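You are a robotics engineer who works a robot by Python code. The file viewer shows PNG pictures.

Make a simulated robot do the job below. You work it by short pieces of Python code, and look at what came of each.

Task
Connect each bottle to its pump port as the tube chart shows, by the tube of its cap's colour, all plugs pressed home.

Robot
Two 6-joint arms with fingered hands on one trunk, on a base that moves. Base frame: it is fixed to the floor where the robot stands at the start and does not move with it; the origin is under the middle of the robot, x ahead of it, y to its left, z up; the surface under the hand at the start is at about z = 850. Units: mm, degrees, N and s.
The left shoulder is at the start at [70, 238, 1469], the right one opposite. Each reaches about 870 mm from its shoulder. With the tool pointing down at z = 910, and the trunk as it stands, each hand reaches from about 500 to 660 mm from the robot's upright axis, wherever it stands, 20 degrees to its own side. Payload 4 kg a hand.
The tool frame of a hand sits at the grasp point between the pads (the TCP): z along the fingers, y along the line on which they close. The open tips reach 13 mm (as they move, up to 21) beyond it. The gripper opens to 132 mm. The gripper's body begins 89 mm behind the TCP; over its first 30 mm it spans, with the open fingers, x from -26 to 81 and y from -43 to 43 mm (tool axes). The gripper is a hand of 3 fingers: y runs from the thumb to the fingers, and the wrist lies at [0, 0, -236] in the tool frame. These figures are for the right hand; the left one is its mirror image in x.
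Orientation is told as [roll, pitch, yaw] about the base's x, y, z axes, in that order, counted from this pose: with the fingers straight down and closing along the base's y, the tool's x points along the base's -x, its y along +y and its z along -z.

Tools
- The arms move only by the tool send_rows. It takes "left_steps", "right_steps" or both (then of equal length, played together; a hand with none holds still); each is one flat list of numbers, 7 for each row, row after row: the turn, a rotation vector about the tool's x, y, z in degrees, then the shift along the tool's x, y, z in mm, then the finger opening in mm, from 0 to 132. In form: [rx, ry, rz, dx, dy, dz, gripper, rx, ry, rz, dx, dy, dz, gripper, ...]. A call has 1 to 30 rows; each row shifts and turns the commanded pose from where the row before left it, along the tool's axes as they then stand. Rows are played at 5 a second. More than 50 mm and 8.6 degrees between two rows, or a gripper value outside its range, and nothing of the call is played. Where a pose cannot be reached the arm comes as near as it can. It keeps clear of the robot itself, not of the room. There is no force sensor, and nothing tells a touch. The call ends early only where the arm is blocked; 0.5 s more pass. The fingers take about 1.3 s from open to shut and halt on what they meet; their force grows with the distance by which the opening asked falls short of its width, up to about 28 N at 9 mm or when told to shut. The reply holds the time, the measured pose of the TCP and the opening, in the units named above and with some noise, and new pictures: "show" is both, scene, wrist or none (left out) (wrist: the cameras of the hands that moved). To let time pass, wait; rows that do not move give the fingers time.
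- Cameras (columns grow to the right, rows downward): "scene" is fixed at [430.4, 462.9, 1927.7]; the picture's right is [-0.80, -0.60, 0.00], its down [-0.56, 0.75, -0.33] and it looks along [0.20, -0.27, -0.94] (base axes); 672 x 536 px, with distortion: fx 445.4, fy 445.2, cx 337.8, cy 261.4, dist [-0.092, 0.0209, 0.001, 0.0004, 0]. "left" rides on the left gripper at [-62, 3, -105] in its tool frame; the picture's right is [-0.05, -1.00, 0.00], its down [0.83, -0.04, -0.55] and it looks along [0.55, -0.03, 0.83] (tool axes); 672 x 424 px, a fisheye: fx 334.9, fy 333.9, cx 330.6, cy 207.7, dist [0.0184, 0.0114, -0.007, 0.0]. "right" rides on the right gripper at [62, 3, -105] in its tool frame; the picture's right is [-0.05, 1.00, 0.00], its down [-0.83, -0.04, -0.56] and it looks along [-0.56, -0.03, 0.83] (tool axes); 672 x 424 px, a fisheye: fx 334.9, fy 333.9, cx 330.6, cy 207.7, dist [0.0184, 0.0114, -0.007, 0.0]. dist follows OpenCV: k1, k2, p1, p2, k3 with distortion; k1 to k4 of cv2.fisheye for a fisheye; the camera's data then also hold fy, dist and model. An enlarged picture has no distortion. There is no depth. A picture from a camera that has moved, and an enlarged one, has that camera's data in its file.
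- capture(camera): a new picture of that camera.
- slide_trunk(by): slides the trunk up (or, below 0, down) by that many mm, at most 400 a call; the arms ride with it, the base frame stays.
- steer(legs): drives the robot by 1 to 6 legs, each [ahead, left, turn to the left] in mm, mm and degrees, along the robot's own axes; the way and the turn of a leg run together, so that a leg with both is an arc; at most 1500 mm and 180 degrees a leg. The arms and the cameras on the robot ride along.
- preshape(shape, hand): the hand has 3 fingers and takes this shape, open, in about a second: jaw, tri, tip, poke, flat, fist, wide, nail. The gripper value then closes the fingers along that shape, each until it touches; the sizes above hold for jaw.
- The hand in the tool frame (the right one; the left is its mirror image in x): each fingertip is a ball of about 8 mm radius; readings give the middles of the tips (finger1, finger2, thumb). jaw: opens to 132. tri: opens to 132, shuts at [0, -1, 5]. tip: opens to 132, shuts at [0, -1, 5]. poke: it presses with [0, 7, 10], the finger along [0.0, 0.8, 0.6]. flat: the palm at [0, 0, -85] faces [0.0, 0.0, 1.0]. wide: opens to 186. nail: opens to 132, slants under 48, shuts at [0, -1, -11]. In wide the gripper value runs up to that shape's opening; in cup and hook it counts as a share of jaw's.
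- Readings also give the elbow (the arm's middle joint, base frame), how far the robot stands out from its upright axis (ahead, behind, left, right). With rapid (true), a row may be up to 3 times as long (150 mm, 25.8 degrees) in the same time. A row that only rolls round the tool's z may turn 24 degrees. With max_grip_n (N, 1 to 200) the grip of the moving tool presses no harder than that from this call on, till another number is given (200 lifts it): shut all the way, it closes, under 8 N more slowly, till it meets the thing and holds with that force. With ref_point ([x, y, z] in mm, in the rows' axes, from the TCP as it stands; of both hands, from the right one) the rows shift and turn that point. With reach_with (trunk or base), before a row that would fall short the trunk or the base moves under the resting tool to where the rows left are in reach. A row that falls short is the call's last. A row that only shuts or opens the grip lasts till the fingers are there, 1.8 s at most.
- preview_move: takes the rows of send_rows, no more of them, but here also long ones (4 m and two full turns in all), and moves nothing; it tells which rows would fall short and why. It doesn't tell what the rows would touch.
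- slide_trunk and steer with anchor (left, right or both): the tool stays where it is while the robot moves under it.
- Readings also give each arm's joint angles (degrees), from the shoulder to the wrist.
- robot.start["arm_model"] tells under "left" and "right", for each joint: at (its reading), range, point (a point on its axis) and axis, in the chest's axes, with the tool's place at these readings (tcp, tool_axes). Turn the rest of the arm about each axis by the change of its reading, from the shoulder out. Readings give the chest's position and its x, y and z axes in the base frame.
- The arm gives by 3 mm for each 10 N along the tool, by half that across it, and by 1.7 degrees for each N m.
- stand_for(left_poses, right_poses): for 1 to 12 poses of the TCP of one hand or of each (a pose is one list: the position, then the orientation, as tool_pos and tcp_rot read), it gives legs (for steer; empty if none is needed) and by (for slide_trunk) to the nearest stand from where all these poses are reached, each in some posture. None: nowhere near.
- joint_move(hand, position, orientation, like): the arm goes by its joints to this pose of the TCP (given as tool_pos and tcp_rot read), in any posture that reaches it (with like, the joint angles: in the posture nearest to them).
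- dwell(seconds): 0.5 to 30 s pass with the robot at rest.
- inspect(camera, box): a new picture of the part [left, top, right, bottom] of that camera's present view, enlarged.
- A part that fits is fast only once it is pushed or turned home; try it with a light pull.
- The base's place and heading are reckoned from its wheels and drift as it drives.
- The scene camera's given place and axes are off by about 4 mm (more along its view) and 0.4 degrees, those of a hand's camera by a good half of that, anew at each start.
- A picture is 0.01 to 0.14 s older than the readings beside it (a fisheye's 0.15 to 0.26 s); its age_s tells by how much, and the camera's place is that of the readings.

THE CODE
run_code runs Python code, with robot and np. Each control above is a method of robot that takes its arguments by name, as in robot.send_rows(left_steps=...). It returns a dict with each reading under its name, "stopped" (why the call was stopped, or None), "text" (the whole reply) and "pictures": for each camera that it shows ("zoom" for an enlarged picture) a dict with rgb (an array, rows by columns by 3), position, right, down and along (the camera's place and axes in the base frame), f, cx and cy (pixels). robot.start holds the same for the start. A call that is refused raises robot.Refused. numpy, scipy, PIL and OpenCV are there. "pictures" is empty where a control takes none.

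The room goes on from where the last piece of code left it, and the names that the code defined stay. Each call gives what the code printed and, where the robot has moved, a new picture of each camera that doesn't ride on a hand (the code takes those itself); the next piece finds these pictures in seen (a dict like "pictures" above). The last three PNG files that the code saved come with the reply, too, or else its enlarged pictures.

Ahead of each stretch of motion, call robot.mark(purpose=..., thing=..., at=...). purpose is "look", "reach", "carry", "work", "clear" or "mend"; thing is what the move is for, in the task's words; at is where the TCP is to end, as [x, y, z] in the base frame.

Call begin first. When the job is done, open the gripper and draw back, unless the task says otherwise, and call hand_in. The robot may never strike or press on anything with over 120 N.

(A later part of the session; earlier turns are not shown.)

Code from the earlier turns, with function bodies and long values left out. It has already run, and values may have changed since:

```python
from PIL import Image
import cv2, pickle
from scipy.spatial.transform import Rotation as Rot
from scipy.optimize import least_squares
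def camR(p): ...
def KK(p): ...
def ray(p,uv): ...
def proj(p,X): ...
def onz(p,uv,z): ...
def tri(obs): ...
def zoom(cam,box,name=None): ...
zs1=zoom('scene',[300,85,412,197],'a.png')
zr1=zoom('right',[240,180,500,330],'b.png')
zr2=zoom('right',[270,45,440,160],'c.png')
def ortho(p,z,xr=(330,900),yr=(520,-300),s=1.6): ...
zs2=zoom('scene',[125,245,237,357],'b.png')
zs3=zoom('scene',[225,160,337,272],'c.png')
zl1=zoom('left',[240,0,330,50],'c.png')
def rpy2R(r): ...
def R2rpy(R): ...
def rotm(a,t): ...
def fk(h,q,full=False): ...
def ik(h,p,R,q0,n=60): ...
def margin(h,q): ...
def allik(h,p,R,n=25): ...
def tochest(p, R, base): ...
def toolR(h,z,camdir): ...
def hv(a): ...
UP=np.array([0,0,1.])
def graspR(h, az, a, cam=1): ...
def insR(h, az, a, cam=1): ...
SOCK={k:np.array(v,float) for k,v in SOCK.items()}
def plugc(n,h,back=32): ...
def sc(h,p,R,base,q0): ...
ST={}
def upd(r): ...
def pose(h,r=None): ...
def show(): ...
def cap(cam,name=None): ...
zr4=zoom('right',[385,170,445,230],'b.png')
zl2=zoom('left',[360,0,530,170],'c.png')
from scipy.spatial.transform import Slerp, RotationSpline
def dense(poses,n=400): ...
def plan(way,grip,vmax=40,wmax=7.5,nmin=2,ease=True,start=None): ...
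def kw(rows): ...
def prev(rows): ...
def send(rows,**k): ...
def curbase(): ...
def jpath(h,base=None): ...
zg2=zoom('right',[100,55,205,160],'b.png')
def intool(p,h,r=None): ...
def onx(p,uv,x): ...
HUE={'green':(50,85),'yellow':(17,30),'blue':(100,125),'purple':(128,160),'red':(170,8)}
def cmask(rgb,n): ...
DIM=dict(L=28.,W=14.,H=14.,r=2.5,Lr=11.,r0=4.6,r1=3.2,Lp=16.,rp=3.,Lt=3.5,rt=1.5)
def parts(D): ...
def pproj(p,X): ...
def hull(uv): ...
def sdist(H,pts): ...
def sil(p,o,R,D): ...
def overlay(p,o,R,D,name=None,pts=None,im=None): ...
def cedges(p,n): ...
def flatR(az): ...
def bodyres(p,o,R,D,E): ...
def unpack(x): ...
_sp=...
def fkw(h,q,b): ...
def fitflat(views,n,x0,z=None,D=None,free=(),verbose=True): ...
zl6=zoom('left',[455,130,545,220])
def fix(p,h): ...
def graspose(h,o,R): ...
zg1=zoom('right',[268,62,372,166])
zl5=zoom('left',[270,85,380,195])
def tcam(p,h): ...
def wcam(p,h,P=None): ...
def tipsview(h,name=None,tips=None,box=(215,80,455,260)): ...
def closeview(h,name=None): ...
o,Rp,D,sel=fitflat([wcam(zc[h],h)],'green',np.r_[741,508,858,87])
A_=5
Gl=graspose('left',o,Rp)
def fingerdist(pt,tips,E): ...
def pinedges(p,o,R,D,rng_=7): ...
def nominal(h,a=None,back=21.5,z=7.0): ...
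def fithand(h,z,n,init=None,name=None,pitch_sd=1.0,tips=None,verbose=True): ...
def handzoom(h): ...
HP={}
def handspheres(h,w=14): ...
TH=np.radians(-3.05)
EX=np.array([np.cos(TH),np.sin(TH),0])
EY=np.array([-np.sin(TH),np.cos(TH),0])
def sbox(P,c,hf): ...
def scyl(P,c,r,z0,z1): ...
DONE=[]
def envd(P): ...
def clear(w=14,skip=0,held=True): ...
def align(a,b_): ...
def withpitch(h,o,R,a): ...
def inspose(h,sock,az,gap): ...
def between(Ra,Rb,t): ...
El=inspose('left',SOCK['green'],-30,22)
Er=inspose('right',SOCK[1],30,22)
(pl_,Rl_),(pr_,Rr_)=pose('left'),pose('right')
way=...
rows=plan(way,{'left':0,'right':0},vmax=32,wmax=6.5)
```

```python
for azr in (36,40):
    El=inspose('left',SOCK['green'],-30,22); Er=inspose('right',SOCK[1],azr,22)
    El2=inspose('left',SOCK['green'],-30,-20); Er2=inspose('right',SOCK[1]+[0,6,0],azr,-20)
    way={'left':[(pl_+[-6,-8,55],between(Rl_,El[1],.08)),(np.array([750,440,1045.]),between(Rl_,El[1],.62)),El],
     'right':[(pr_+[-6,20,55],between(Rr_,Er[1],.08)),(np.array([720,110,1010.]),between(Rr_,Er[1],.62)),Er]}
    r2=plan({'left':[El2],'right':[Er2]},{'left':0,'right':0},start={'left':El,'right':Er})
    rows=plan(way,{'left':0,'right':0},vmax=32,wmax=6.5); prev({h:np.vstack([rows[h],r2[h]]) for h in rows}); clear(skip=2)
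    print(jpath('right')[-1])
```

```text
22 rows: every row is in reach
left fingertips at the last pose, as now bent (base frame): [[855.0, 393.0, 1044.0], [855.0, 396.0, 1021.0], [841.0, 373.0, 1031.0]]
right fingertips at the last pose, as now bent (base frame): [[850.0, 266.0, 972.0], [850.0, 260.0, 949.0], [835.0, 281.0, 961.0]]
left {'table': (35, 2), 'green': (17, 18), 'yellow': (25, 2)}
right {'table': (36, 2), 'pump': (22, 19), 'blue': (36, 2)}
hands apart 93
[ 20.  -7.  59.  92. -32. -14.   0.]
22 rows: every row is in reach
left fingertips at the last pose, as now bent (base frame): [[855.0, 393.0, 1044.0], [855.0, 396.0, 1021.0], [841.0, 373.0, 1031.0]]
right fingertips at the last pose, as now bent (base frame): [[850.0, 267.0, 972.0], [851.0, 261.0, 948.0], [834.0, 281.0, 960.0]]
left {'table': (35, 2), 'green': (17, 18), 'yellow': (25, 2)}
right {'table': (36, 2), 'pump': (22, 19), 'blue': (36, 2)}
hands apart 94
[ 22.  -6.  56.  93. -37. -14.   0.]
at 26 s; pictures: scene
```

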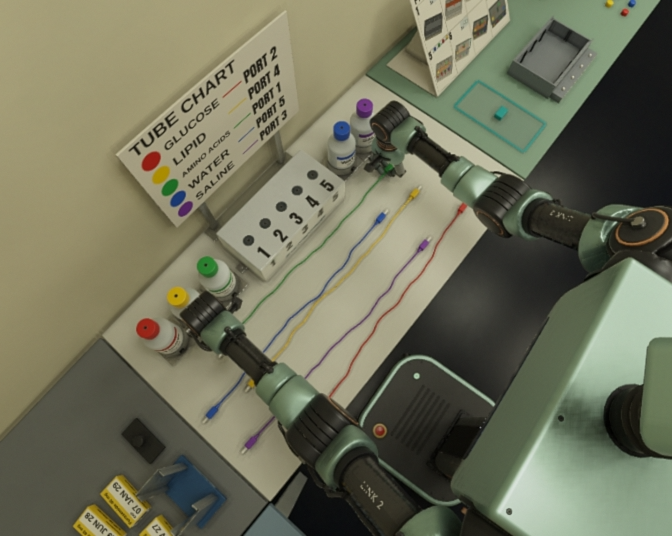

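```python
El=inspose('left',SOCK['green'],-30,22); Er=inspose('right',SOCK[1],36,22)
way={'left':[(pl_+[-6,-8,55],between(Rl_,El[1],.08)),(np.array([750,440,1045.]),between(Rl_,El[1],.62)),El],
     'right':[(pr_+[-6,20,55],between(Rr_,Er[1],.08)),(np.array([720,110,1010.]),between(Rr_,Er[1],.62)),Er]}
rows=plan(way,{'left':0,'right':0},vmax=32,wmax=6.5)
robot.mark(purpose='carry',thing='green tube to the amino acids bottle and port 1',at=list(El[0].round()))
r=send({h:rows[h][:12] for h in rows},max_grip_n=15); show()
for h,n in(('left','a.png'),('right','b.png')):
    fithand(h,handzoom(h),'green',HP[h],n)
zoom('scene',[150,150,450,400],'c.png');
```

```text
left [746.2, 443.2, 1042.3] [20.3, -47.5, -68.1] w 8.6 q [12.3, 6.1, 0.0, 101.7, 38.0, -73.5, 34.3] [[-12.0, 11.2, 5.5], [12.5, 13.3, 5.4], [0.2, -11.9, 3.9]]
right [714.4, 102.0, 1009.9] [15.8, 48.3, -112.6] w 9.0 q [7.1, 17.6, 0.0, 100.3, 52.5, -69.5, 31.8] [[12.0, 5.8, 3.5], [-12.3, 14.7, 4.9], [-0.6, -12.8, 1.7]]
t 29.1 base [138.0, 296.2, 0.3] chest [142.5, 296.3, 1397.0]
left front [21.82  0.21  7.6 ] axis [ 0.99 -0.1   0.01] tip [37.73 -1.47  7.8 ] d(roll,pitch,yaw) [ 1.61  3.56 -2.91] rms 1.57 168 46
right front [-23.26  -2.37   7.36] axis [-0.99 -0.09 -0.04] tip [-39.19  -3.8    6.75] d(roll,pitch,yaw) [-4.89 -5.96 -5.97] rms 2.37 156 6
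at 29 s; pictures: scene, a.png, b.png, c.png
```

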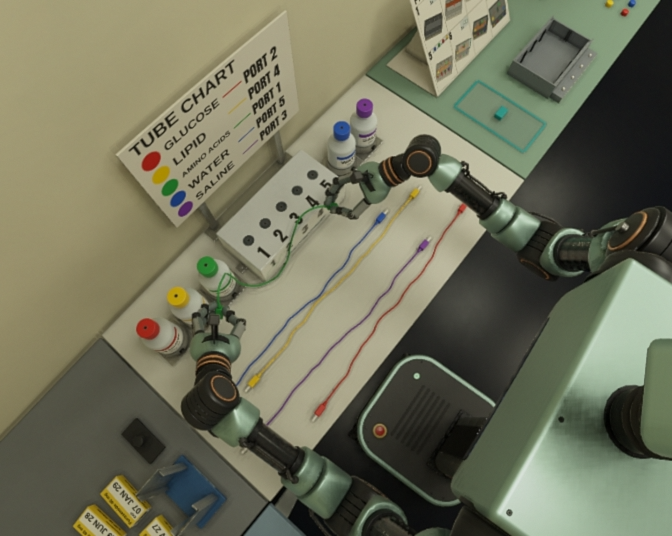

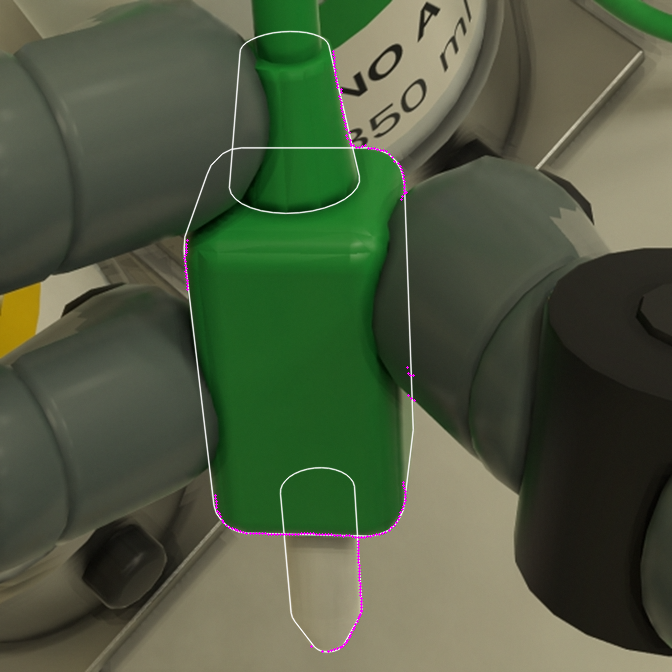

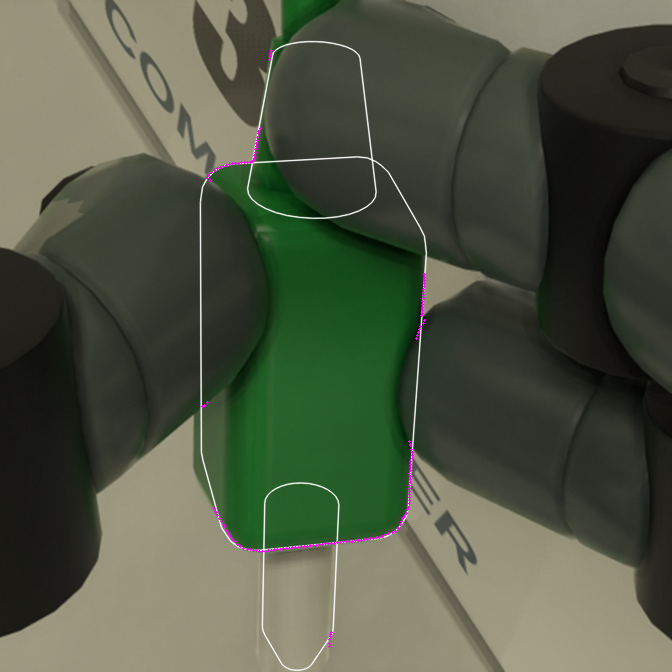

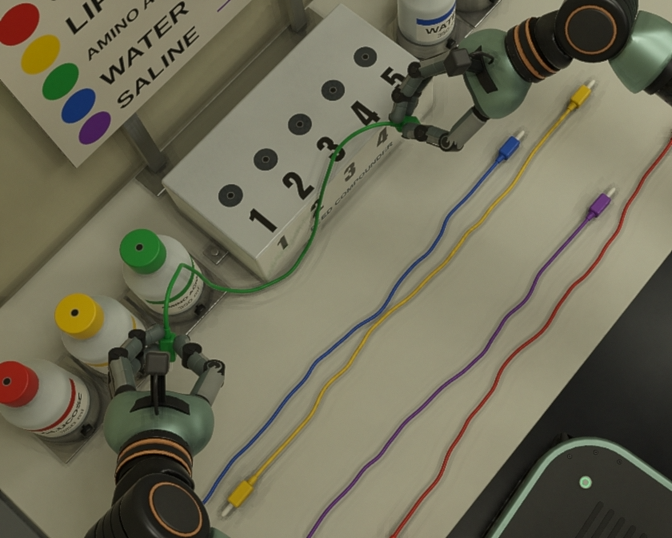

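```python
El=inspose('left',SOCK['green'],-30,22); Er=inspose('right',SOCK[1],36,26)
r=send({h:rows[h][12:] for h in rows},max_grip_n=9); show()
zh={}
for h,n in(('left','a.png'),('right','b.png')):
    zh[h]=zoom(h,[245,140,415,310],n)
zoom('scene',[170,200,290,320],'c.png');
```

```text
left [844.3, 385.4, 1074.3] [32.2, -84.3, -62.0] w 8.7 q [14.7, -4.6, 0.0, 80.3, 67.5, -30.4, 15.1] [[-12.0, 11.2, 5.5], [11.6, 14.0, 5.4], [0.2, -11.9, 3.9]]
right [838.7, 262.9, 1003.8] [-1.8, 85.7, -145.7] w 0.0 q [19.3, -7.4, 0.0, 60.2, 91.3, -32.7, -12.5] [[12.7, 1.9, 3.7], [-12.8, 3.7, 3.3], [0.1, -5.1, 2.6]]
t 31.8 base [138.0, 296.2, 0.3] chest [143.0, 296.8, 1397.0]
at 32 s; pictures: scene, a.png, b.png, c.png
```

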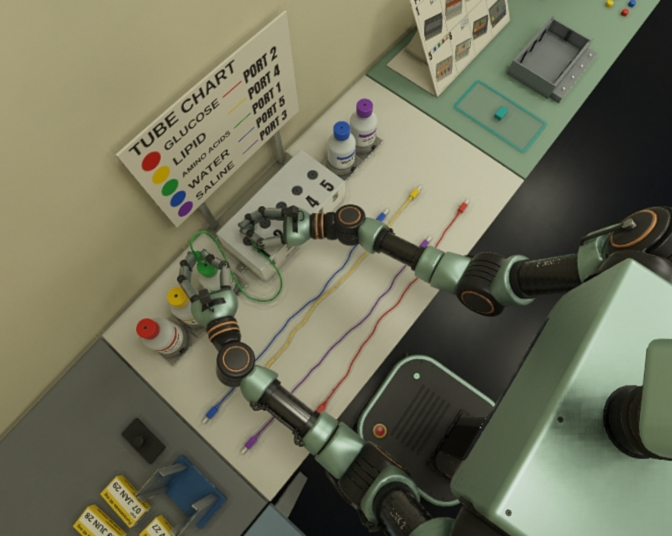

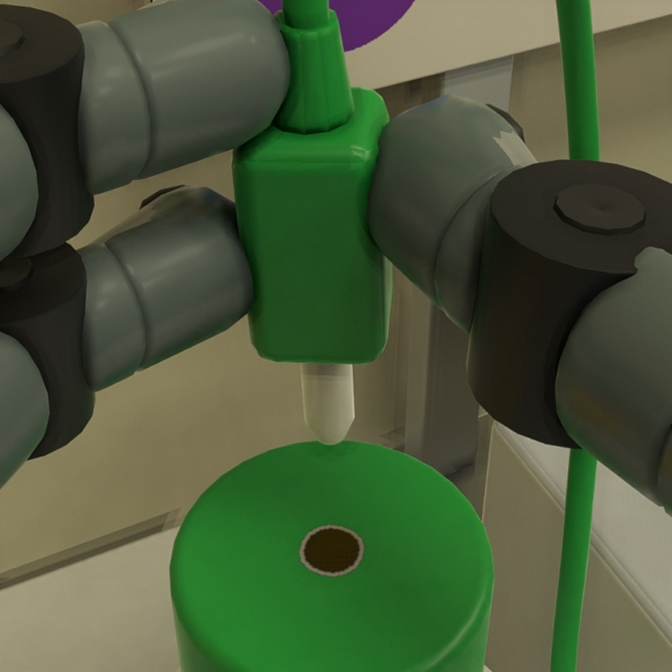

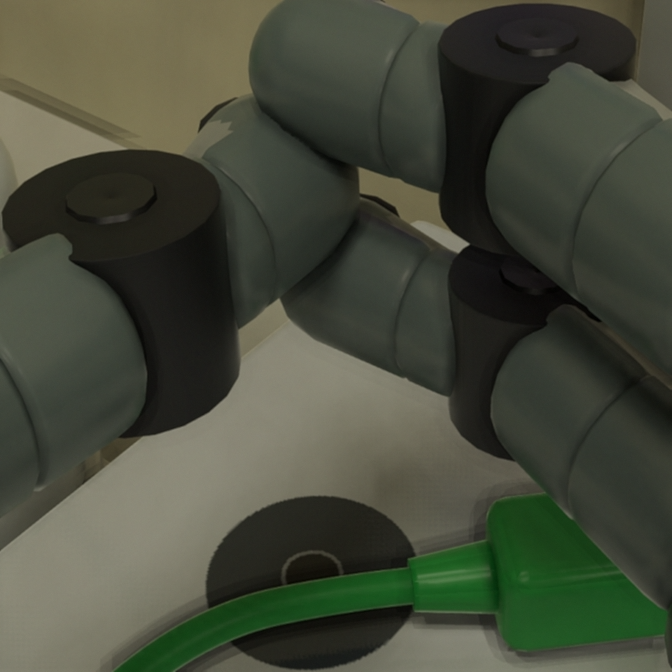

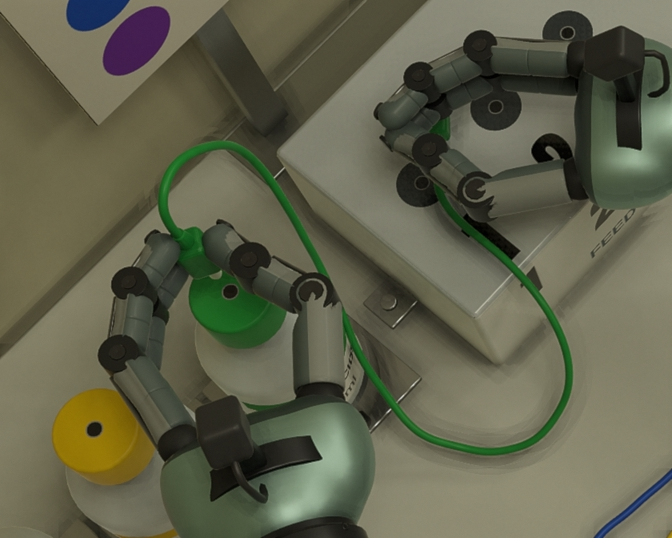

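```python
def capmodel(Rc,Hc=26,re=2.0):
    t=np.linspace(0,2*np.pi,72,endpoint=False); ring=lambda z,r: np.c_[r*np.cos(t),r*np.sin(t),np.full(72,z)]
    return np.vstack([ring(-re+re*np.sin(a),Rc-re+re*np.cos(a)) for a in np.linspace(0,np.pi/2,4)]+[ring(-Hc,Rc)])
def ringpts(p,c,r,rng_=6,mode='ridge'):
    t=np.linspace(0,2*np.pi,60,endpoint=False); U=pproj(p,c+r*np.c_[np.cos(t),np.sin(t),0*t]); T=np.roll(U,-1,0)-np.roll(U,1,0)
    N=np.c_[T[:,1],-T[:,0]]; N/=np.linalg.norm(N,axis=1)[:,None]
    if ((U-U.mean(0))*N).sum()<0: N=-N
    s=np.arange(-rng_,rng_+.01,0.25); Gd=U[:,None]+s[None,:,None]*N[:,None]
    V=cv2.remap(cv2.GaussianBlur(p['rgb'].astype(np.float32).min(2),(0,0),0.8),Gd[...,0].astype(np.float32),Gd[...,1].astype(np.float32),cv2.INTER_LINEAR)
    if mode=='ridge': g=np.maximum(V[:,8:-8]-np.maximum(V[:,:-16],V[:,16:]),0); sm=s[8:-8]
    else: g=np.maximum(V[:,4:]-V[:,:-4],0); sm=s[2:-2]
    i=g.argmax(1); ok=g.max(1)>max(3,0.3*np.median(g.max(1)))
    w=g**3*(np.abs(sm[None]-sm[i][:,None])<2); off=(w*sm).sum(1)/(w.sum(1)+1e-9)
    return (U+N*off[:,None])[ok]
def circres(p,c,r,E):
    t=np.linspace(0,2*np.pi,120,endpoint=False); return sdist(hull(pproj(p,c+r*np.c_[np.cos(t),np.sin(t),0*t])),E)
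SZ=dict(Rc=21.,ring=3.8,disc=14.)
def fitsock(p,k,uv,z0,free=(),fixz=False,name=None,verbose=True):
    c0=onz(p,uv,z0); iscap=isinstance(k,str); x=np.r_[c0,[SZ[a] for a in free]]; px=p['f']/np.linalg.norm(c0-p['position'])
    def un(x):
        S=dict(SZ); S.update(zip(free,x[3:])); return np.array([x[0],x[1],z0 if fixz else x[2]]),S
    E=cedges(p,k)[0] if iscap else None
    for thr in (2.0,1.0,0.5,0.35):
        c,S=un(x); RP=ringpts(p,c,S['ring'],max(4,thr*px*0.6+2))
        if iscap:
            top=hull(pproj(p,c+capmodel(S['Rc']+1,12))); sel=E[(np.abs(sdist(hull(pproj(p,c+capmodel(S['Rc']))),E))<max(1.5,thr*px))&(sdist(top,E)<max(1,thr*px))]
            g=lambda c,S: sdist(hull(pproj(p,c+capmodel(S['Rc']))),sel)
        else:
            sel=ringpts(p,c,S['disc'],max(3,thr*px),'edge'); g=lambda c,S: circres(p,c,S['disc'],sel)
        def f(x):
            c,S=un(x); return np.r_[g(c,S),circres(p,c,S['ring'],RP)]
        s=least_squares(f,x,loss='cauchy',f_scale=1.0); x=s.x
    c,S=un(x)
    if verbose: print(k,c,{a:round(S[a],2) for a in free},'rms',np.std(s.fun).round(2),len(sel),len(RP))
    if name:
        im=p['rgb'].copy()
        for u in np.vstack([sel,RP]): cv2.circle(im,(int(round(u[0])),int(round(u[1]))),1,(255,0,255),-1)
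        t=np.linspace(0,2*np.pi,120)
        for H in (hull(pproj(p,c+(capmodel(S['Rc']) if iscap else S['disc']*np.c_[np.cos(t),np.sin(t),0*t]))),): cv2.polylines(im,[np.round(H*8).astype(np.int32)],True,(255,255,255),1,cv2.LINE_AA,3)
        Image.fromarray(im).save(name)
    return c
for n,uv in [('red',(164.7,395.7)),('yellow',(316.5,241.8)),('green',(460.7,95.7))]: fitsock(zs2,n,uv,1015,('Rc','ring'),True)
for n,uv in [('blue',(267.8,208.3)),('purple',(376.7,98.3))]: fitsock(zs1,n,uv,1015,('Rc','ring'),True)
for n,uv in [('blue',(296.6,432.3)),('purple',(92.7,431))]: fitsock(zr1,n,uv,1015,('Rc','ring'),True)
for n,uv in [(1,(182.8,387.3)),(3,(339.5,226.3)),(5,(487.7,74))]: fitsock(zs3,n,uv,940,('disc','ring'),True)
fitsock(zr4,1,(337,353),940,('disc','ring'),True)
w=wcam(zh['left'],'left'); c=fitsock(w,'green',(332,550.5),1015,('Rc','ring'),True,'a.png')
o,R=fithand('left',handzoom('left'),'green',HP['left'],'b.png',pitch_sd=0.2); P,Rt=pose('left'); print('tip',P+Rt@(o+R[:,0]*16),'axis',Rt@R[:,0])
```

```text
red [ 860.5   564.31 1015.  ] {'Rc': np.float64(20.94), 'ring': np.float64(3.94)} rms 0.17 62 60
yellow [ 855.76  473.52 1015.  ] {'Rc': np.float64(20.83), 'ring': np.float64(3.99)} rms 0.17 55 60
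green [ 851.    382.73 1015.  ] {'Rc': np.float64(20.98), 'ring': np.float64(4.06)} rms 0.19 56 60
blue [ 826.42  -82.23 1015.  ] {'Rc': np.float64(20.9), 'ring': np.float64(4.01)} rms 0.2 51 60
purple [ 821.62 -173.44 1015.  ] {'Rc': np.float64(20.95), 'ring': np.float64(4.09)} rms 0.17 50 60
blue [ 821.37  -77.12 1015.  ] {'Rc': np.float64(20.63), 'ring': np.float64(3.96)} rms 0.18 58 60
purple [ 815.95 -167.01 1015.  ] {'Rc': np.float64(20.67), 'ring': np.float64(4.02)} rms 0.2 57 60
1 [844.59 267.7  940.  ] {'disc': np.float64(14.06), 'ring': np.float64(4.02)} rms 0.14 60 60
3 [838.43 150.54 940.  ] {'disc': np.float64(14.06), 'ring': np.float64(4.04)} rms 0.15 60 60
5 [832.27  33.3  940.  ] {'disc': np.float64(14.07), 'ring': np.float64(4.04)} rms 0.16 60 60
1 [843.31 268.1  940.  ] {'disc': np.float64(14.12), 'ring': np.float64(3.9)} rms 0.82 60 60
green [ 848.8   383.45 1015.  ] {'Rc': np.float64(20.95), 'ring': np.float64(3.89)} rms 0.67 183 60
left front [21.48  0.07  7.43] axis [ 0.99 -0.1   0.02] tip [37.41 -1.47  7.71] d(roll,pitch,yaw) [ 1.53  3.32 -2.41] rms 4.33 179 78
tip [ 848.5   383.61 1036.35] axis [-0.08 -0.   -1.  ]
at 32 s; pictures: a.png, b.png
```

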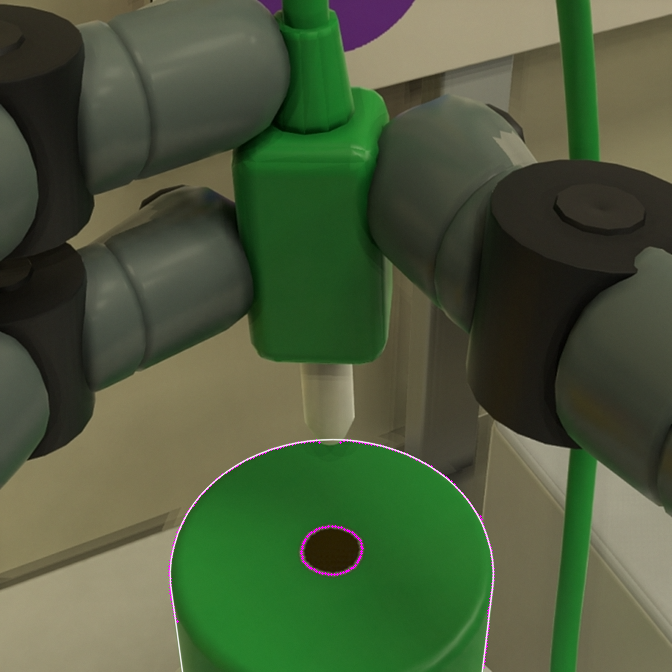

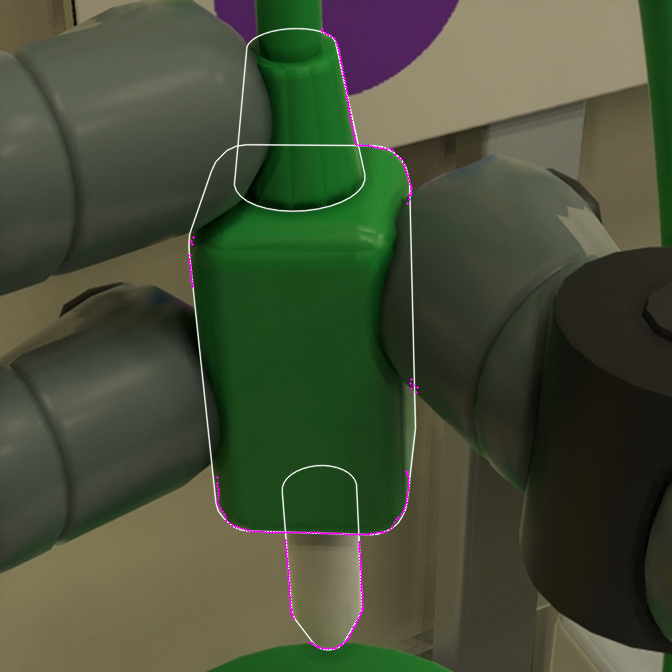

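```python
CV=[(zg1,'green',[704,-149,858,-93]),(zl5,'green',[741,509,859,87]),(zg2,'yellow',[602,-128,858,-93]),(zl6,'yellow',[640,530,859,87]),(zl1,'red',[472,487,858,91]),(zl2,'yellow',[638,531,858,87]),(zl2,'red',[472,487,858,91]),(zr2,'green',[702,-151,858,-93])]
X0=[];SE=[];PEs=[]
for p,n,x0 in CV:
    o,R,D,sel=fitflat([p],n,x0); X0.append(np.r_[o,np.degrees(np.arctan2(R[1,0],R[0,0]))]); SE.append(sel[0]); PEs.append(pinedges(p,o,R,D,6))
keys=['L','W','H','r','Lr','r0','r1','Lp','rp','Lt','rt']; nk=len(keys)
x=np.r_[[DIM[k] for k in keys],np.ravel(X0)]
def un(x):
    D=dict(zip(keys,x[:nk])); return D,[(x[nk+4*i:nk+4*i+3],flatR(x[nk+4*i+3])) for i in range(len(CV))]
for it in range(2):
    def f(x):
        D,PP=un(x); out=[]
        for (p,n,_),(o,R),E,PE in zip(CV,PP,SE,PEs):
            S=sil(p,o,R,D); out+=[np.minimum(sdist(S[0],E),sdist(S[1],E)),sdist(S[2],PE) if len(PE) else [],[(o[2]-857.5)*0.7]]
        return np.concatenate(out)
    s=least_squares(f,x,loss='cauchy',f_scale=0.8,max_nfev=25); x=s.x; D,PP=un(x)
    SE=[];PEs=[]
    for (p,n,_),(o,R) in zip(CV,PP):
        E=cedges(p,n)[0]; SE.append(E[np.abs(bodyres(p,o,R,D,E))<3]); PEs.append(pinedges(p,o,R,D,4))
    print({k:round(float(v),2) for k,v in D.items()},[round(o[2],1) for o,R in PP],np.std(s.fun))
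for i,nm in((1,'a.png'),(3,'b.png'),(4,'c.png')): overlay(CV[i][0],*PP[i],D,nm,np.vstack([SE[i],PEs[i]]))
```

```text
green front [ 702.87 -148.81  856.79] az -93.38 rms 0.84 [332] {}
green front [741.72 509.12 859.78] az 86.87 rms 0.81 [333] {}
yellow front [ 604.34 -126.61  861.5 ] az -92.99 rms 0.75 [187] {}
yellow front [640.76 529.47 860.92] az 86.9 rms 0.7 [250] {}
red front [474.19 492.16 860.55] az 90.46 rms 0.63 [185] {}
yellow front [638.21 530.59 858.08] az 86.77 rms 0.52 [94] {}
red front [475.48 491.32 860.7 ] az 90.06 rms 0.59 [72] {}
green front [ 706.07 -150.47  854.93] az -93.06 rms 0.41 [91] {}
{'L': 27.71, 'W': 14.79, 'H': 15.01, 'r': 2.91, 'Lr': 10.06, 'r0': 4.49, 'r1': 3.1, 'Lp': 16.07, 'rp': 3.0, 'Lt': 2.92, 'rt': 1.85} [np.float64(855.8), np.float64(858.8), np.float64(860.0), np.float64(859.9), np.float64(857.7), np.float64(857.8), np.float64(856.9), np.float64(854.1)] 0.7348383435506587
{'L': 27.71, 'W': 14.79, 'H': 15.01, 'r': 2.91, 'Lr': 10.1, 'r0': 4.49, 'r1': 3.09, 'Lp': 16.11, 'rp': 3.0, 'Lt': 2.94, 'rt': 1.84} [np.float64(855.8), np.float64(858.8), np.float64(858.4), np.float64(859.8), np.float64(857.5), np.float64(857.8), np.float64(857.1), np.float64(853.8)] 0.790635425254242
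at 32 s; pictures: a.png, b.png, c.png
```

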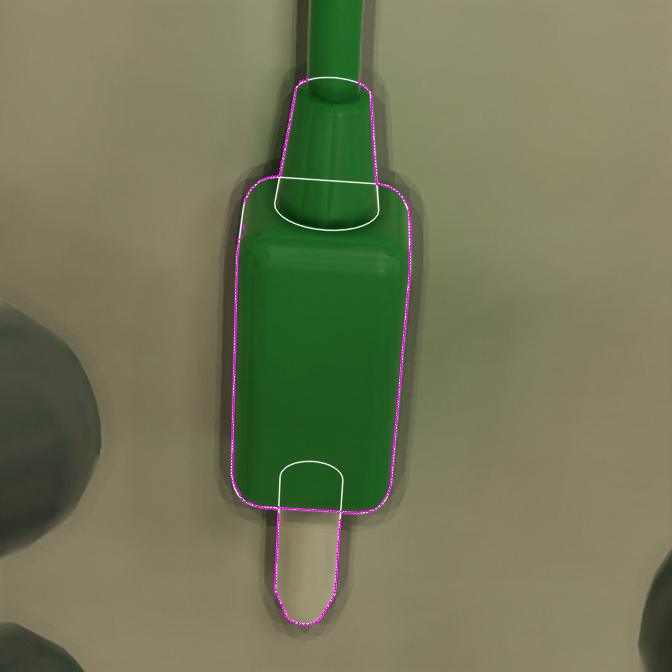

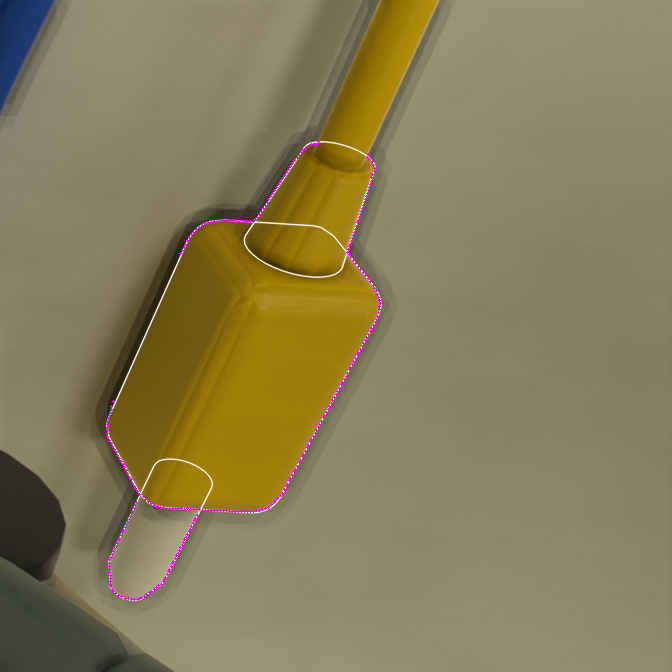

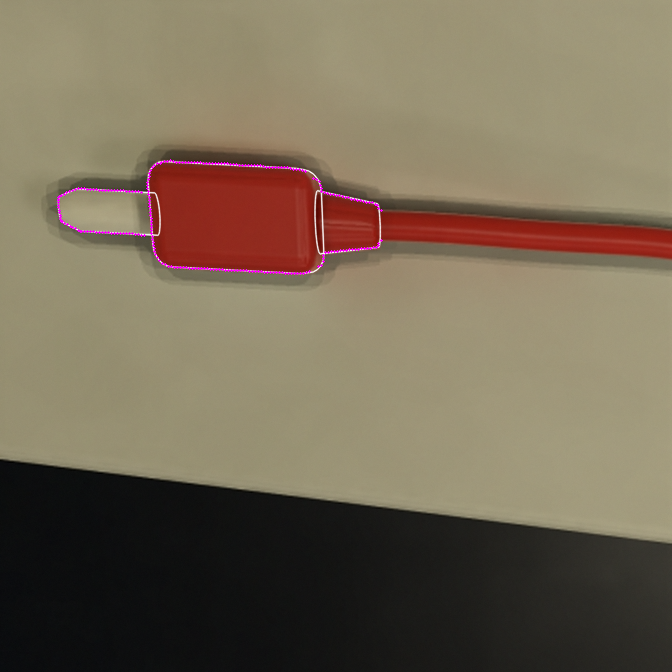

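```python
DIM.update(L=27.9,W=14.9,H=15.05,r=2.93,Lr=10.1,r0=4.5,r1=3.1,Lp=16.15,rp=3.01,Lt=2.95,rt=1.85)
zz=handzoom('left'); P,Rt=pose('left')
for sd in (1,0.05):
    o,R=fithand('left',zz,'green',HP['left'],'a.png' if sd==1 else None,pitch_sd=sd); print('  tip',P+Rt@(o+R[:,0]*DIM['Lp']),'axis',(Rt@R[:,0]).round(3))
o,R=fithand('left',zz,'green',HP['left'],pitch_sd=1)
c=fitsock(w,'green',(332,550.5),1015)
zs=zoom('scene',[170,235,240,305])
cs=fitsock(zs,'green',pproj(zs,SOCK['green'][None])[0],1015,(),True)
im=overlay(zs,P+Rt@o+cs-c,Rt@R,DIM); 
u=pproj(zs,cs[None])[0].astype(int); 
Image.fromarray(np.hstack([zs['rgb'][u[1]-170:u[1]+60,u[0]-130:u[0]+60],im[u[1]-170:u[1]+60,u[0]-130:u[0]+60]])).resize((1140,690),Image.BICUBIC).save('b.png')
```

```text
left front [22.47  0.05  8.92] axis [ 0.99 -0.09  0.04] tip [38.53 -1.47  9.59] d(roll,pitch,yaw) [ 1.23  1.97 -2.2 ] rms 1.22 182 77
  tip [ 850.08  382.78 1035.07] axis [-0.06 -0.01 -1.  ]
left front [22.07  0.07  8.52] axis [ 0.99 -0.09  0.06] tip [38.12 -1.45  9.48] d(roll,pitch,yaw) [ 0.7   0.92 -2.11] rms 4.8 181 73
  tip [ 850.01  382.81 1035.49] axis [-0.04 -0.02 -1.  ]
left front [22.47  0.05  8.92] axis [ 0.99 -0.09  0.04] tip [38.53 -1.47  9.59] d(roll,pitch,yaw) [ 1.23  1.97 -2.2 ] rms 1.22 182 77
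green [ 848.96  383.37 1014.74] {} rms 0.74 183 60
green [ 850.94  382.82 1015.  ] {} rms 0.43 38 60
at 32 s; pictures: a.png, b.png
```

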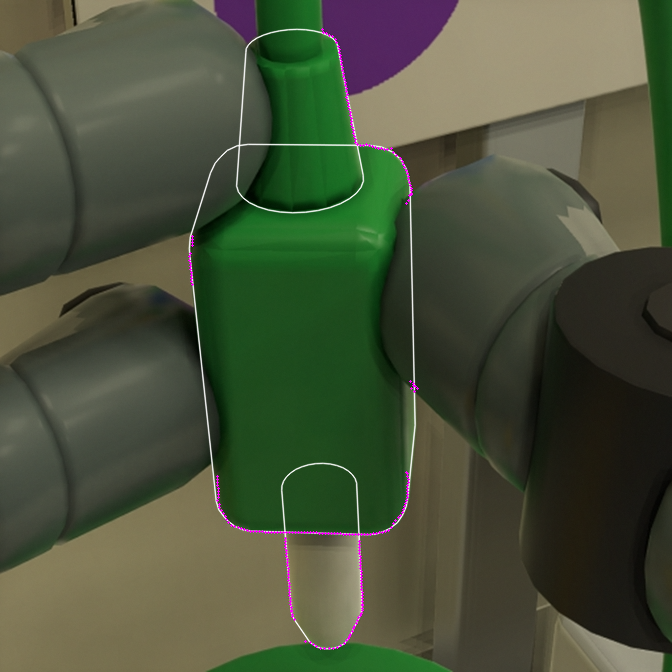

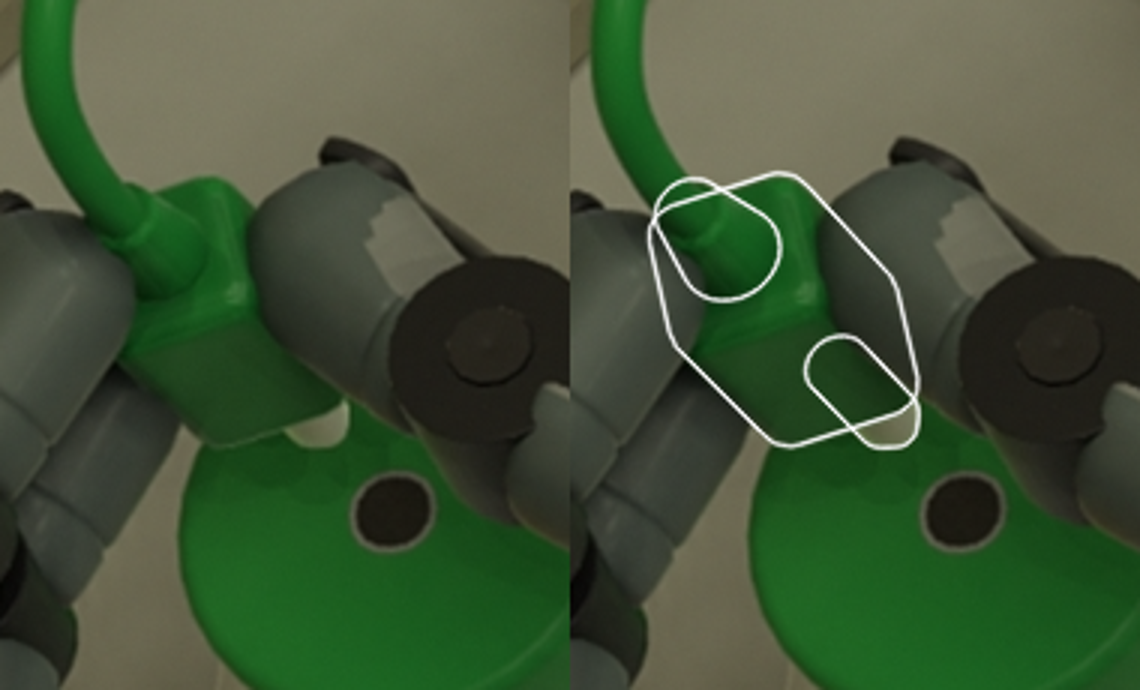

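```python
HP['left']=fithand('left',zz,'green',HP['left'],pitch_sd=0.3)
def aimpose(h,c,gap,frac=1.0):
    P,Rt=pose(h); o,Rp=HP[h]; R=between(Rt,align(Rt@Rp[:,0],-UP)@Rt,frac)
    return c+UP*gap-R@(o+Rp[:,0]*DIM['Lp']),R
def measure(h,n,k,name=None,pitch_sd=0.3,guess=None):
    z=zoom(h,[250,135,412,297]); zp=handzoom(h); P,Rt=pose(h); w=wcam(z,h)
    HP[h]=o,R=fithand(h,zp,n,HP[h],pitch_sd=pitch_sd,verbose=False)
    g=SEEN.get(k,SOCK[k]) if guess is None else guess
    c=fitsock(w,k,pproj(w,g[None])[0],g[2],name=name); SEEN[k]=c
    tip=P+Rt@(o+R[:,0]*DIM['Lp']); print(h,'tip-hole',tip-c,'axis',(Rt@R[:,0]).round(3),'front in tool',o)
    if name: overlay(w,P+Rt@o,Rt@R,DIM,name,im=np.array(Image.open(name)))
    return c
SEEN={'green':c}
T=aimpose('left',c,2.5,0.85)
robot.mark(purpose='carry',thing='green tube plug into the amino acids bottle',at=list((T[0]-UP*18).round()))
r=send(plan({'left':[T]},{'left':0},vmax=8)); show()
c=measure('left','green','green','a.png')
```

```text
left front [22.44  0.06  8.89] axis [ 0.99 -0.09  0.04] tip [38.5  -1.47  9.57] d(roll,pitch,yaw) [ 1.2   1.9  -2.19] rms 1.93 182 76
left [842.3, 386.7, 1055.7] [61.7, -84.6, -91.2] w 8.7 q [14.4, -4.2, 0.0, 75.8, 80.4, -28.6, 0.1] [[-12.0, 11.2, 5.5], [11.6, 14.0, 5.4], [0.2, -11.9, 3.9]]
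right [838.7, 262.8, 1003.7] [-1.5, 85.7, -145.5] w 0.0 q [19.3, -7.4, 0.0, 60.2, 91.3, -32.7, -12.5] [[12.7, 1.9, 3.7], [-12.8, 3.7, 3.3], [0.1, -5.1, 2.6]]
t 33.1 base [138.0, 296.2, 0.3] chest [143.0, 296.7, 1397.0]
green [ 849.62  384.6  1013.54] {} rms 0.81 170 50
left tip-hole [ 0.3  -0.24  3.35] axis [-0.01 -0.01 -1.  ] front in tool [22.38  0.04  8.83]
at 33 s; pictures: scene, a.png
```

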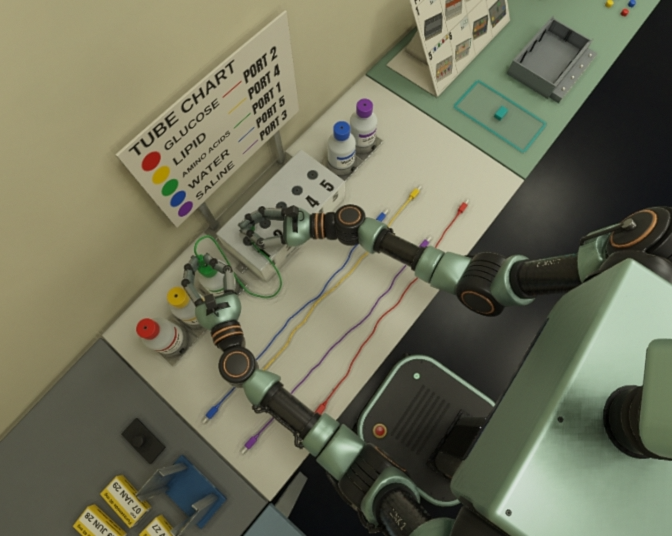

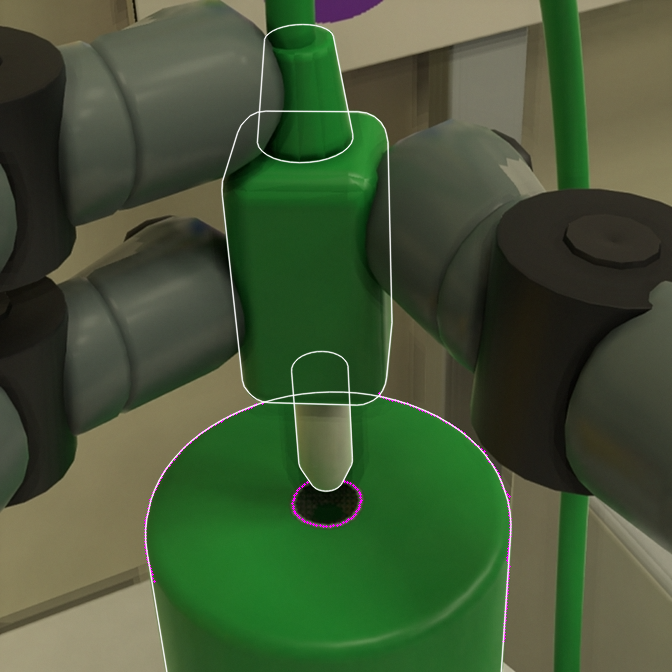

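```python
def shiftrows(h,vecs,g=0):
    P,R=pose(h); return np.array([np.r_[0,0,0,R.T@np.array(v,float),g] for v in vecs])
robot.mark(purpose='work',thing='press the green plug home in the amino acids bottle',at=[842,387,1035])
r=send({'left':shiftrows('left',[[-.2,.2,-5],[0,0,-6],[0,0,-5],[0,0,-4]])}); show()
c=SEEN['green']; z=zoom('left',[250,135,412,297],'a.png')
o,R=fithand('left',handzoom('left'),'green',HP['left'],'b.png'); P,Rt=pose('left'); print('front',P+Rt@o,'hole',c)
```

```text
left [840.8, 387.1, 1040.8] [66.9, -84.5, -96.5] w 8.9 q [14.9, -4.0, 0.0, 72.1, 87.3, -28.3, -7.5] [[-12.0, 11.2, 5.5], [11.6, 14.0, 5.4], [0.2, -11.9, 3.9]]
right [839.2, 262.8, 1003.6] [-1.1, 85.7, -144.9] w 0.0 q [19.4, -7.3, 0.0, 59.9, 91.6, -32.7, -12.8] [[12.7, 1.9, 3.7], [-12.8, 3.7, 3.3], [0.1, -5.1, 2.6]]
t 34.3 base [138.0, 296.2, 0.3] chest [142.2, 295.3, 1398.0]
left front [17.88 -1.09 -0.05] axis [ 0.99 -0.14  0.04] tip [33.86 -3.33  0.59] d(roll,pitch,yaw) [-8.26 -0.1  -2.54] rms 1.65 100 0
front [ 840.41  387.89 1022.91] hole [ 849.62  384.6  1013.54]
at 34 s; pictures: scene, a.png, b.png
```

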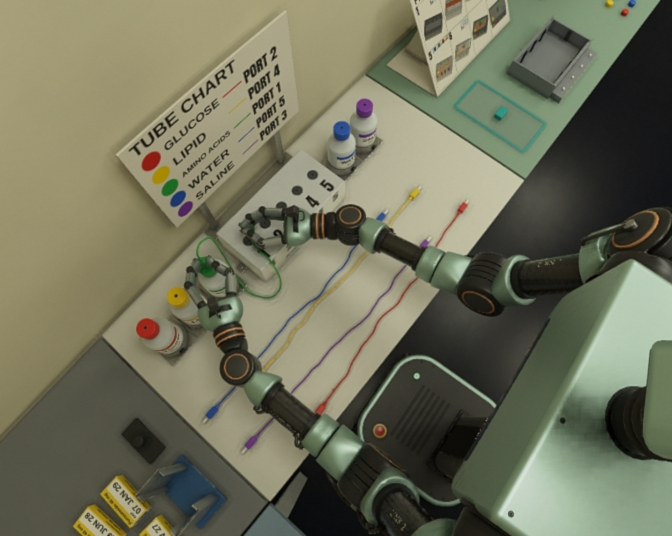

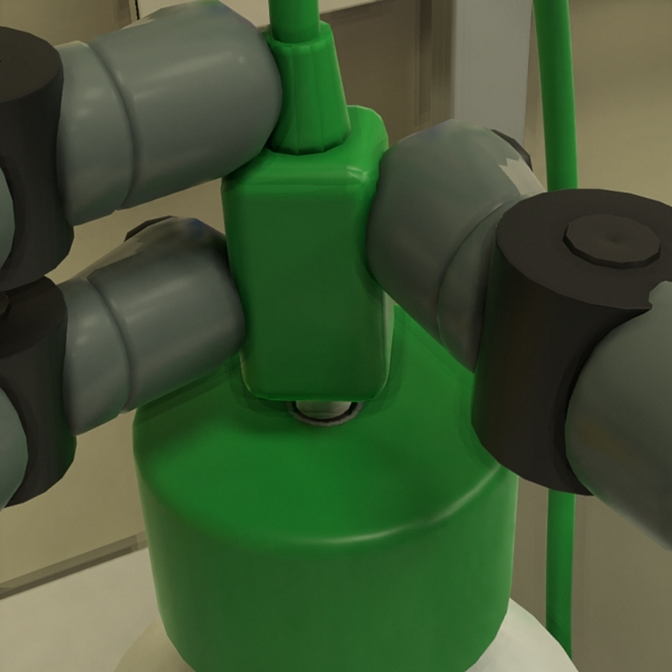

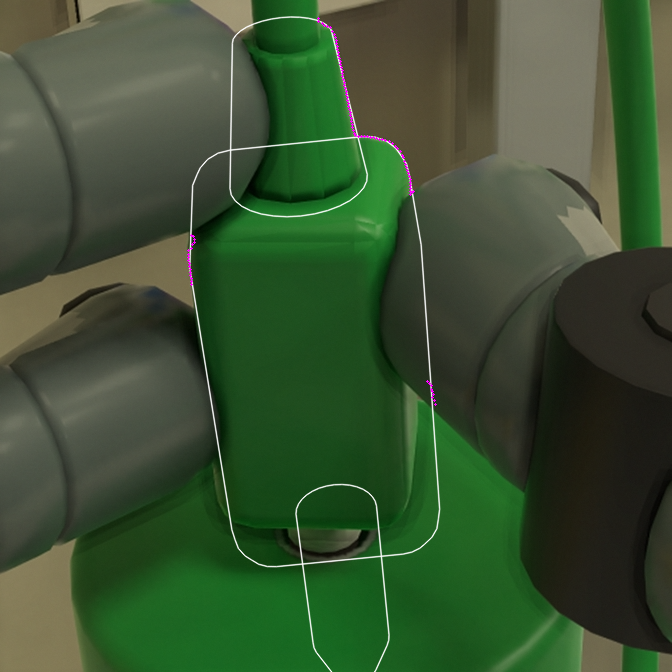

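```python
r=send({'left':shiftrows('left',[[0.3,-.1,-2.5],[0.3,-.1,-2.5]])},max_grip_n=18); show()
z=zoom('left',[250,135,412,297],'a.png')
```

```text
left [841.6, 386.0, 1036.5] [67.2, -84.4, -96.7] w 8.9 q [15.2, -4.0, 0.0, 70.8, 89.1, -28.2, -9.6] [[-12.1, 12.0, 3.7], [12.1, 12.1, 6.0], [-0.4, -12.6, 2.8]]
right [839.5, 262.6, 1003.6] [-1.3, 85.6, -145.1] w 0.0 q [19.5, -7.3, 0.0, 59.8, 91.6, -32.7, -12.8] [[12.7, 1.9, 3.7], [-12.8, 3.7, 3.3], [0.1, -5.1, 2.6]]
t 35.0 base [137.9, 296.2, 0.3] chest [142.1, 295.2, 1397.9]
at 35 s; pictures: scene, a.png
```

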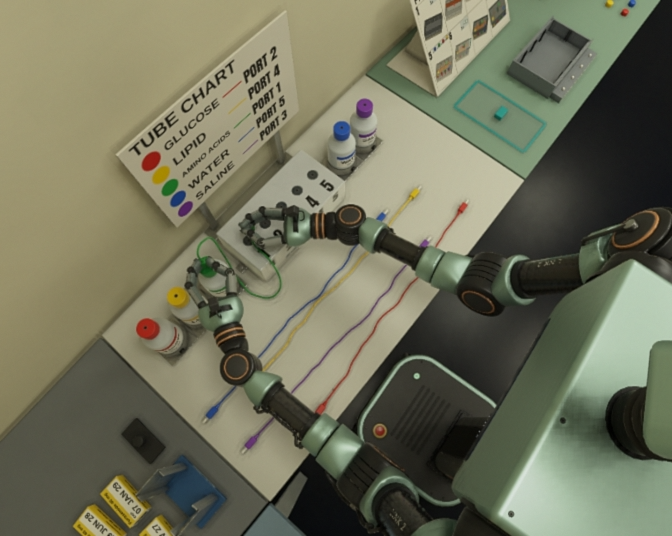

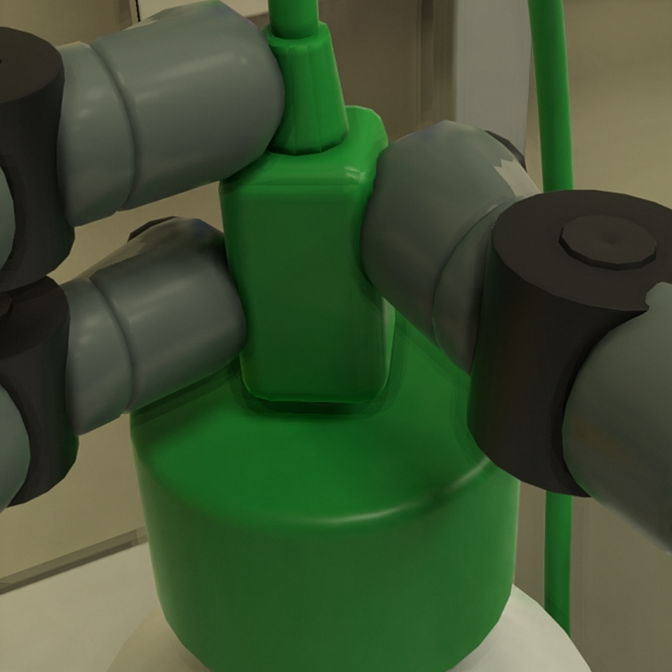

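```python
zA=z
r=send({'left':shiftrows('left',[[0.2,0,-3]])}); show()
z=zoom('left',[250,135,412,297],'a.png')
def shiftof(a,b_,box):
    A=cv2.cvtColor(a['rgb'],cv2.COLOR_RGB2GRAY).astype(np.float32); B=cv2.cvtColor(b_['rgb'],cv2.COLOR_RGB2GRAY).astype(np.float32)
    x0,y0,x1,y1=box; T=A[y0:y1,x0:x1]; M=cv2.matchTemplate(B,T,cv2.TM_CCOEFF_NORMED); _,mx,_,l=cv2.minMaxLoc(M); return l[0]-x0,l[1]-y0,round(mx,2)
print('cap',shiftof(zA,z,(140,470,520,600)),'plug',shiftof(zA,z,(250,90,400,200)),shiftof(zA,z,(235,360,400,420)))
```

```text
left [841.2, 386.0, 1036.2] [69.5, -84.5, -98.8] w 8.9 q [15.3, -4.0, 0.0, 70.3, 90.0, -28.2, -10.7] [[-12.1, 12.0, 3.7], [12.1, 12.1, 6.0], [-0.4, -12.6, 2.8]]
right [838.2, 261.1, 1004.2] [-1.0, 85.8, -144.7] w 0.0 q [19.5, -7.3, 0.0, 59.8, 91.6, -32.7, -12.8] [[12.7, 1.9, 3.7], [-12.8, 3.7, 3.3], [0.1, -5.1, 2.6]]
t 35.5 base [138.0, 296.2, 0.3] chest [140.2, 295.9, 1397.7]
cap (-4, -11, 0.92) plug (0, -1, 0.99) (11, -3, 0.82)
at 36 s; pictures: scene, a.png
```

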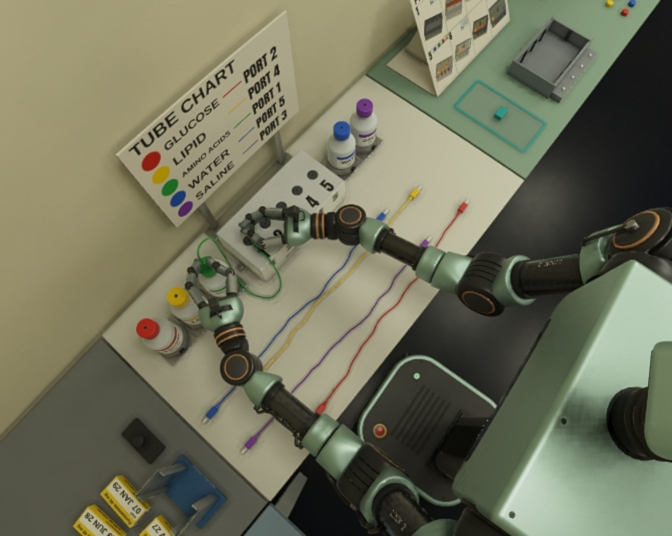

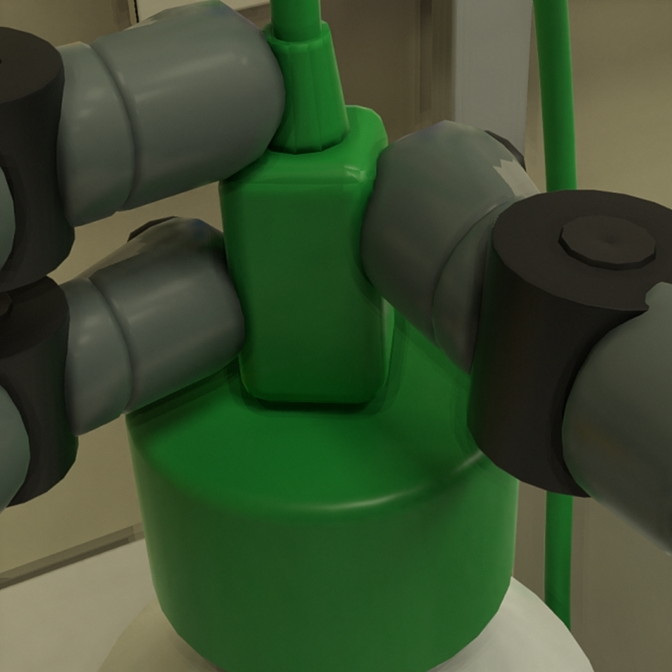

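```python
def fitcap(p,k,c0,tips=None,pt=None,verbose=True):
    E=cedges(p,k)[0]; x=np.array(c0,float); px=p['f']/np.linalg.norm(x-p['position'])
    if tips is not None: E=E[fingerdist(pt,tips,E)>6]
    for thr in (2.5,1.2,0.6,0.3):
        sel=E[np.abs(sdist(hull(pproj(p,x+capmodel(21,CAPH))),E))<thr*px]
        s=least_squares(lambda x: sdist(hull(pproj(p,x+capmodel(21,CAPH))),sel),x,loss='cauchy'); x=s.x
    return x,sel
CAPH=26
w=wcam(z,'left'); P,Rt=pose('left')
im=z['rgb'].copy()
t=np.linspace(0,2*np.pi,120)
o,R=HP['left']; o2=o-R[:,0]*0.5; F=P+Rt@o2
overlay(w,F,Rt@R,DIM,im=im)
for dz,col in((0,(255,255,0)),(-2,(255,0,255))):
    for H in (pproj(w,F+[0,0,dz-0.6]+20.4*np.c_[np.cos(t),np.sin(t),0*t]),):
        cv2.polylines(im,[np.round(H*8).astype(np.int32)],True,col,1,cv2.LINE_AA,3)
Image.fromarray(im).save('a.png')
zoom('scene',[185,245,230,290],'b.png');
```

```text
at 36 s; pictures: a.png, b.png
```

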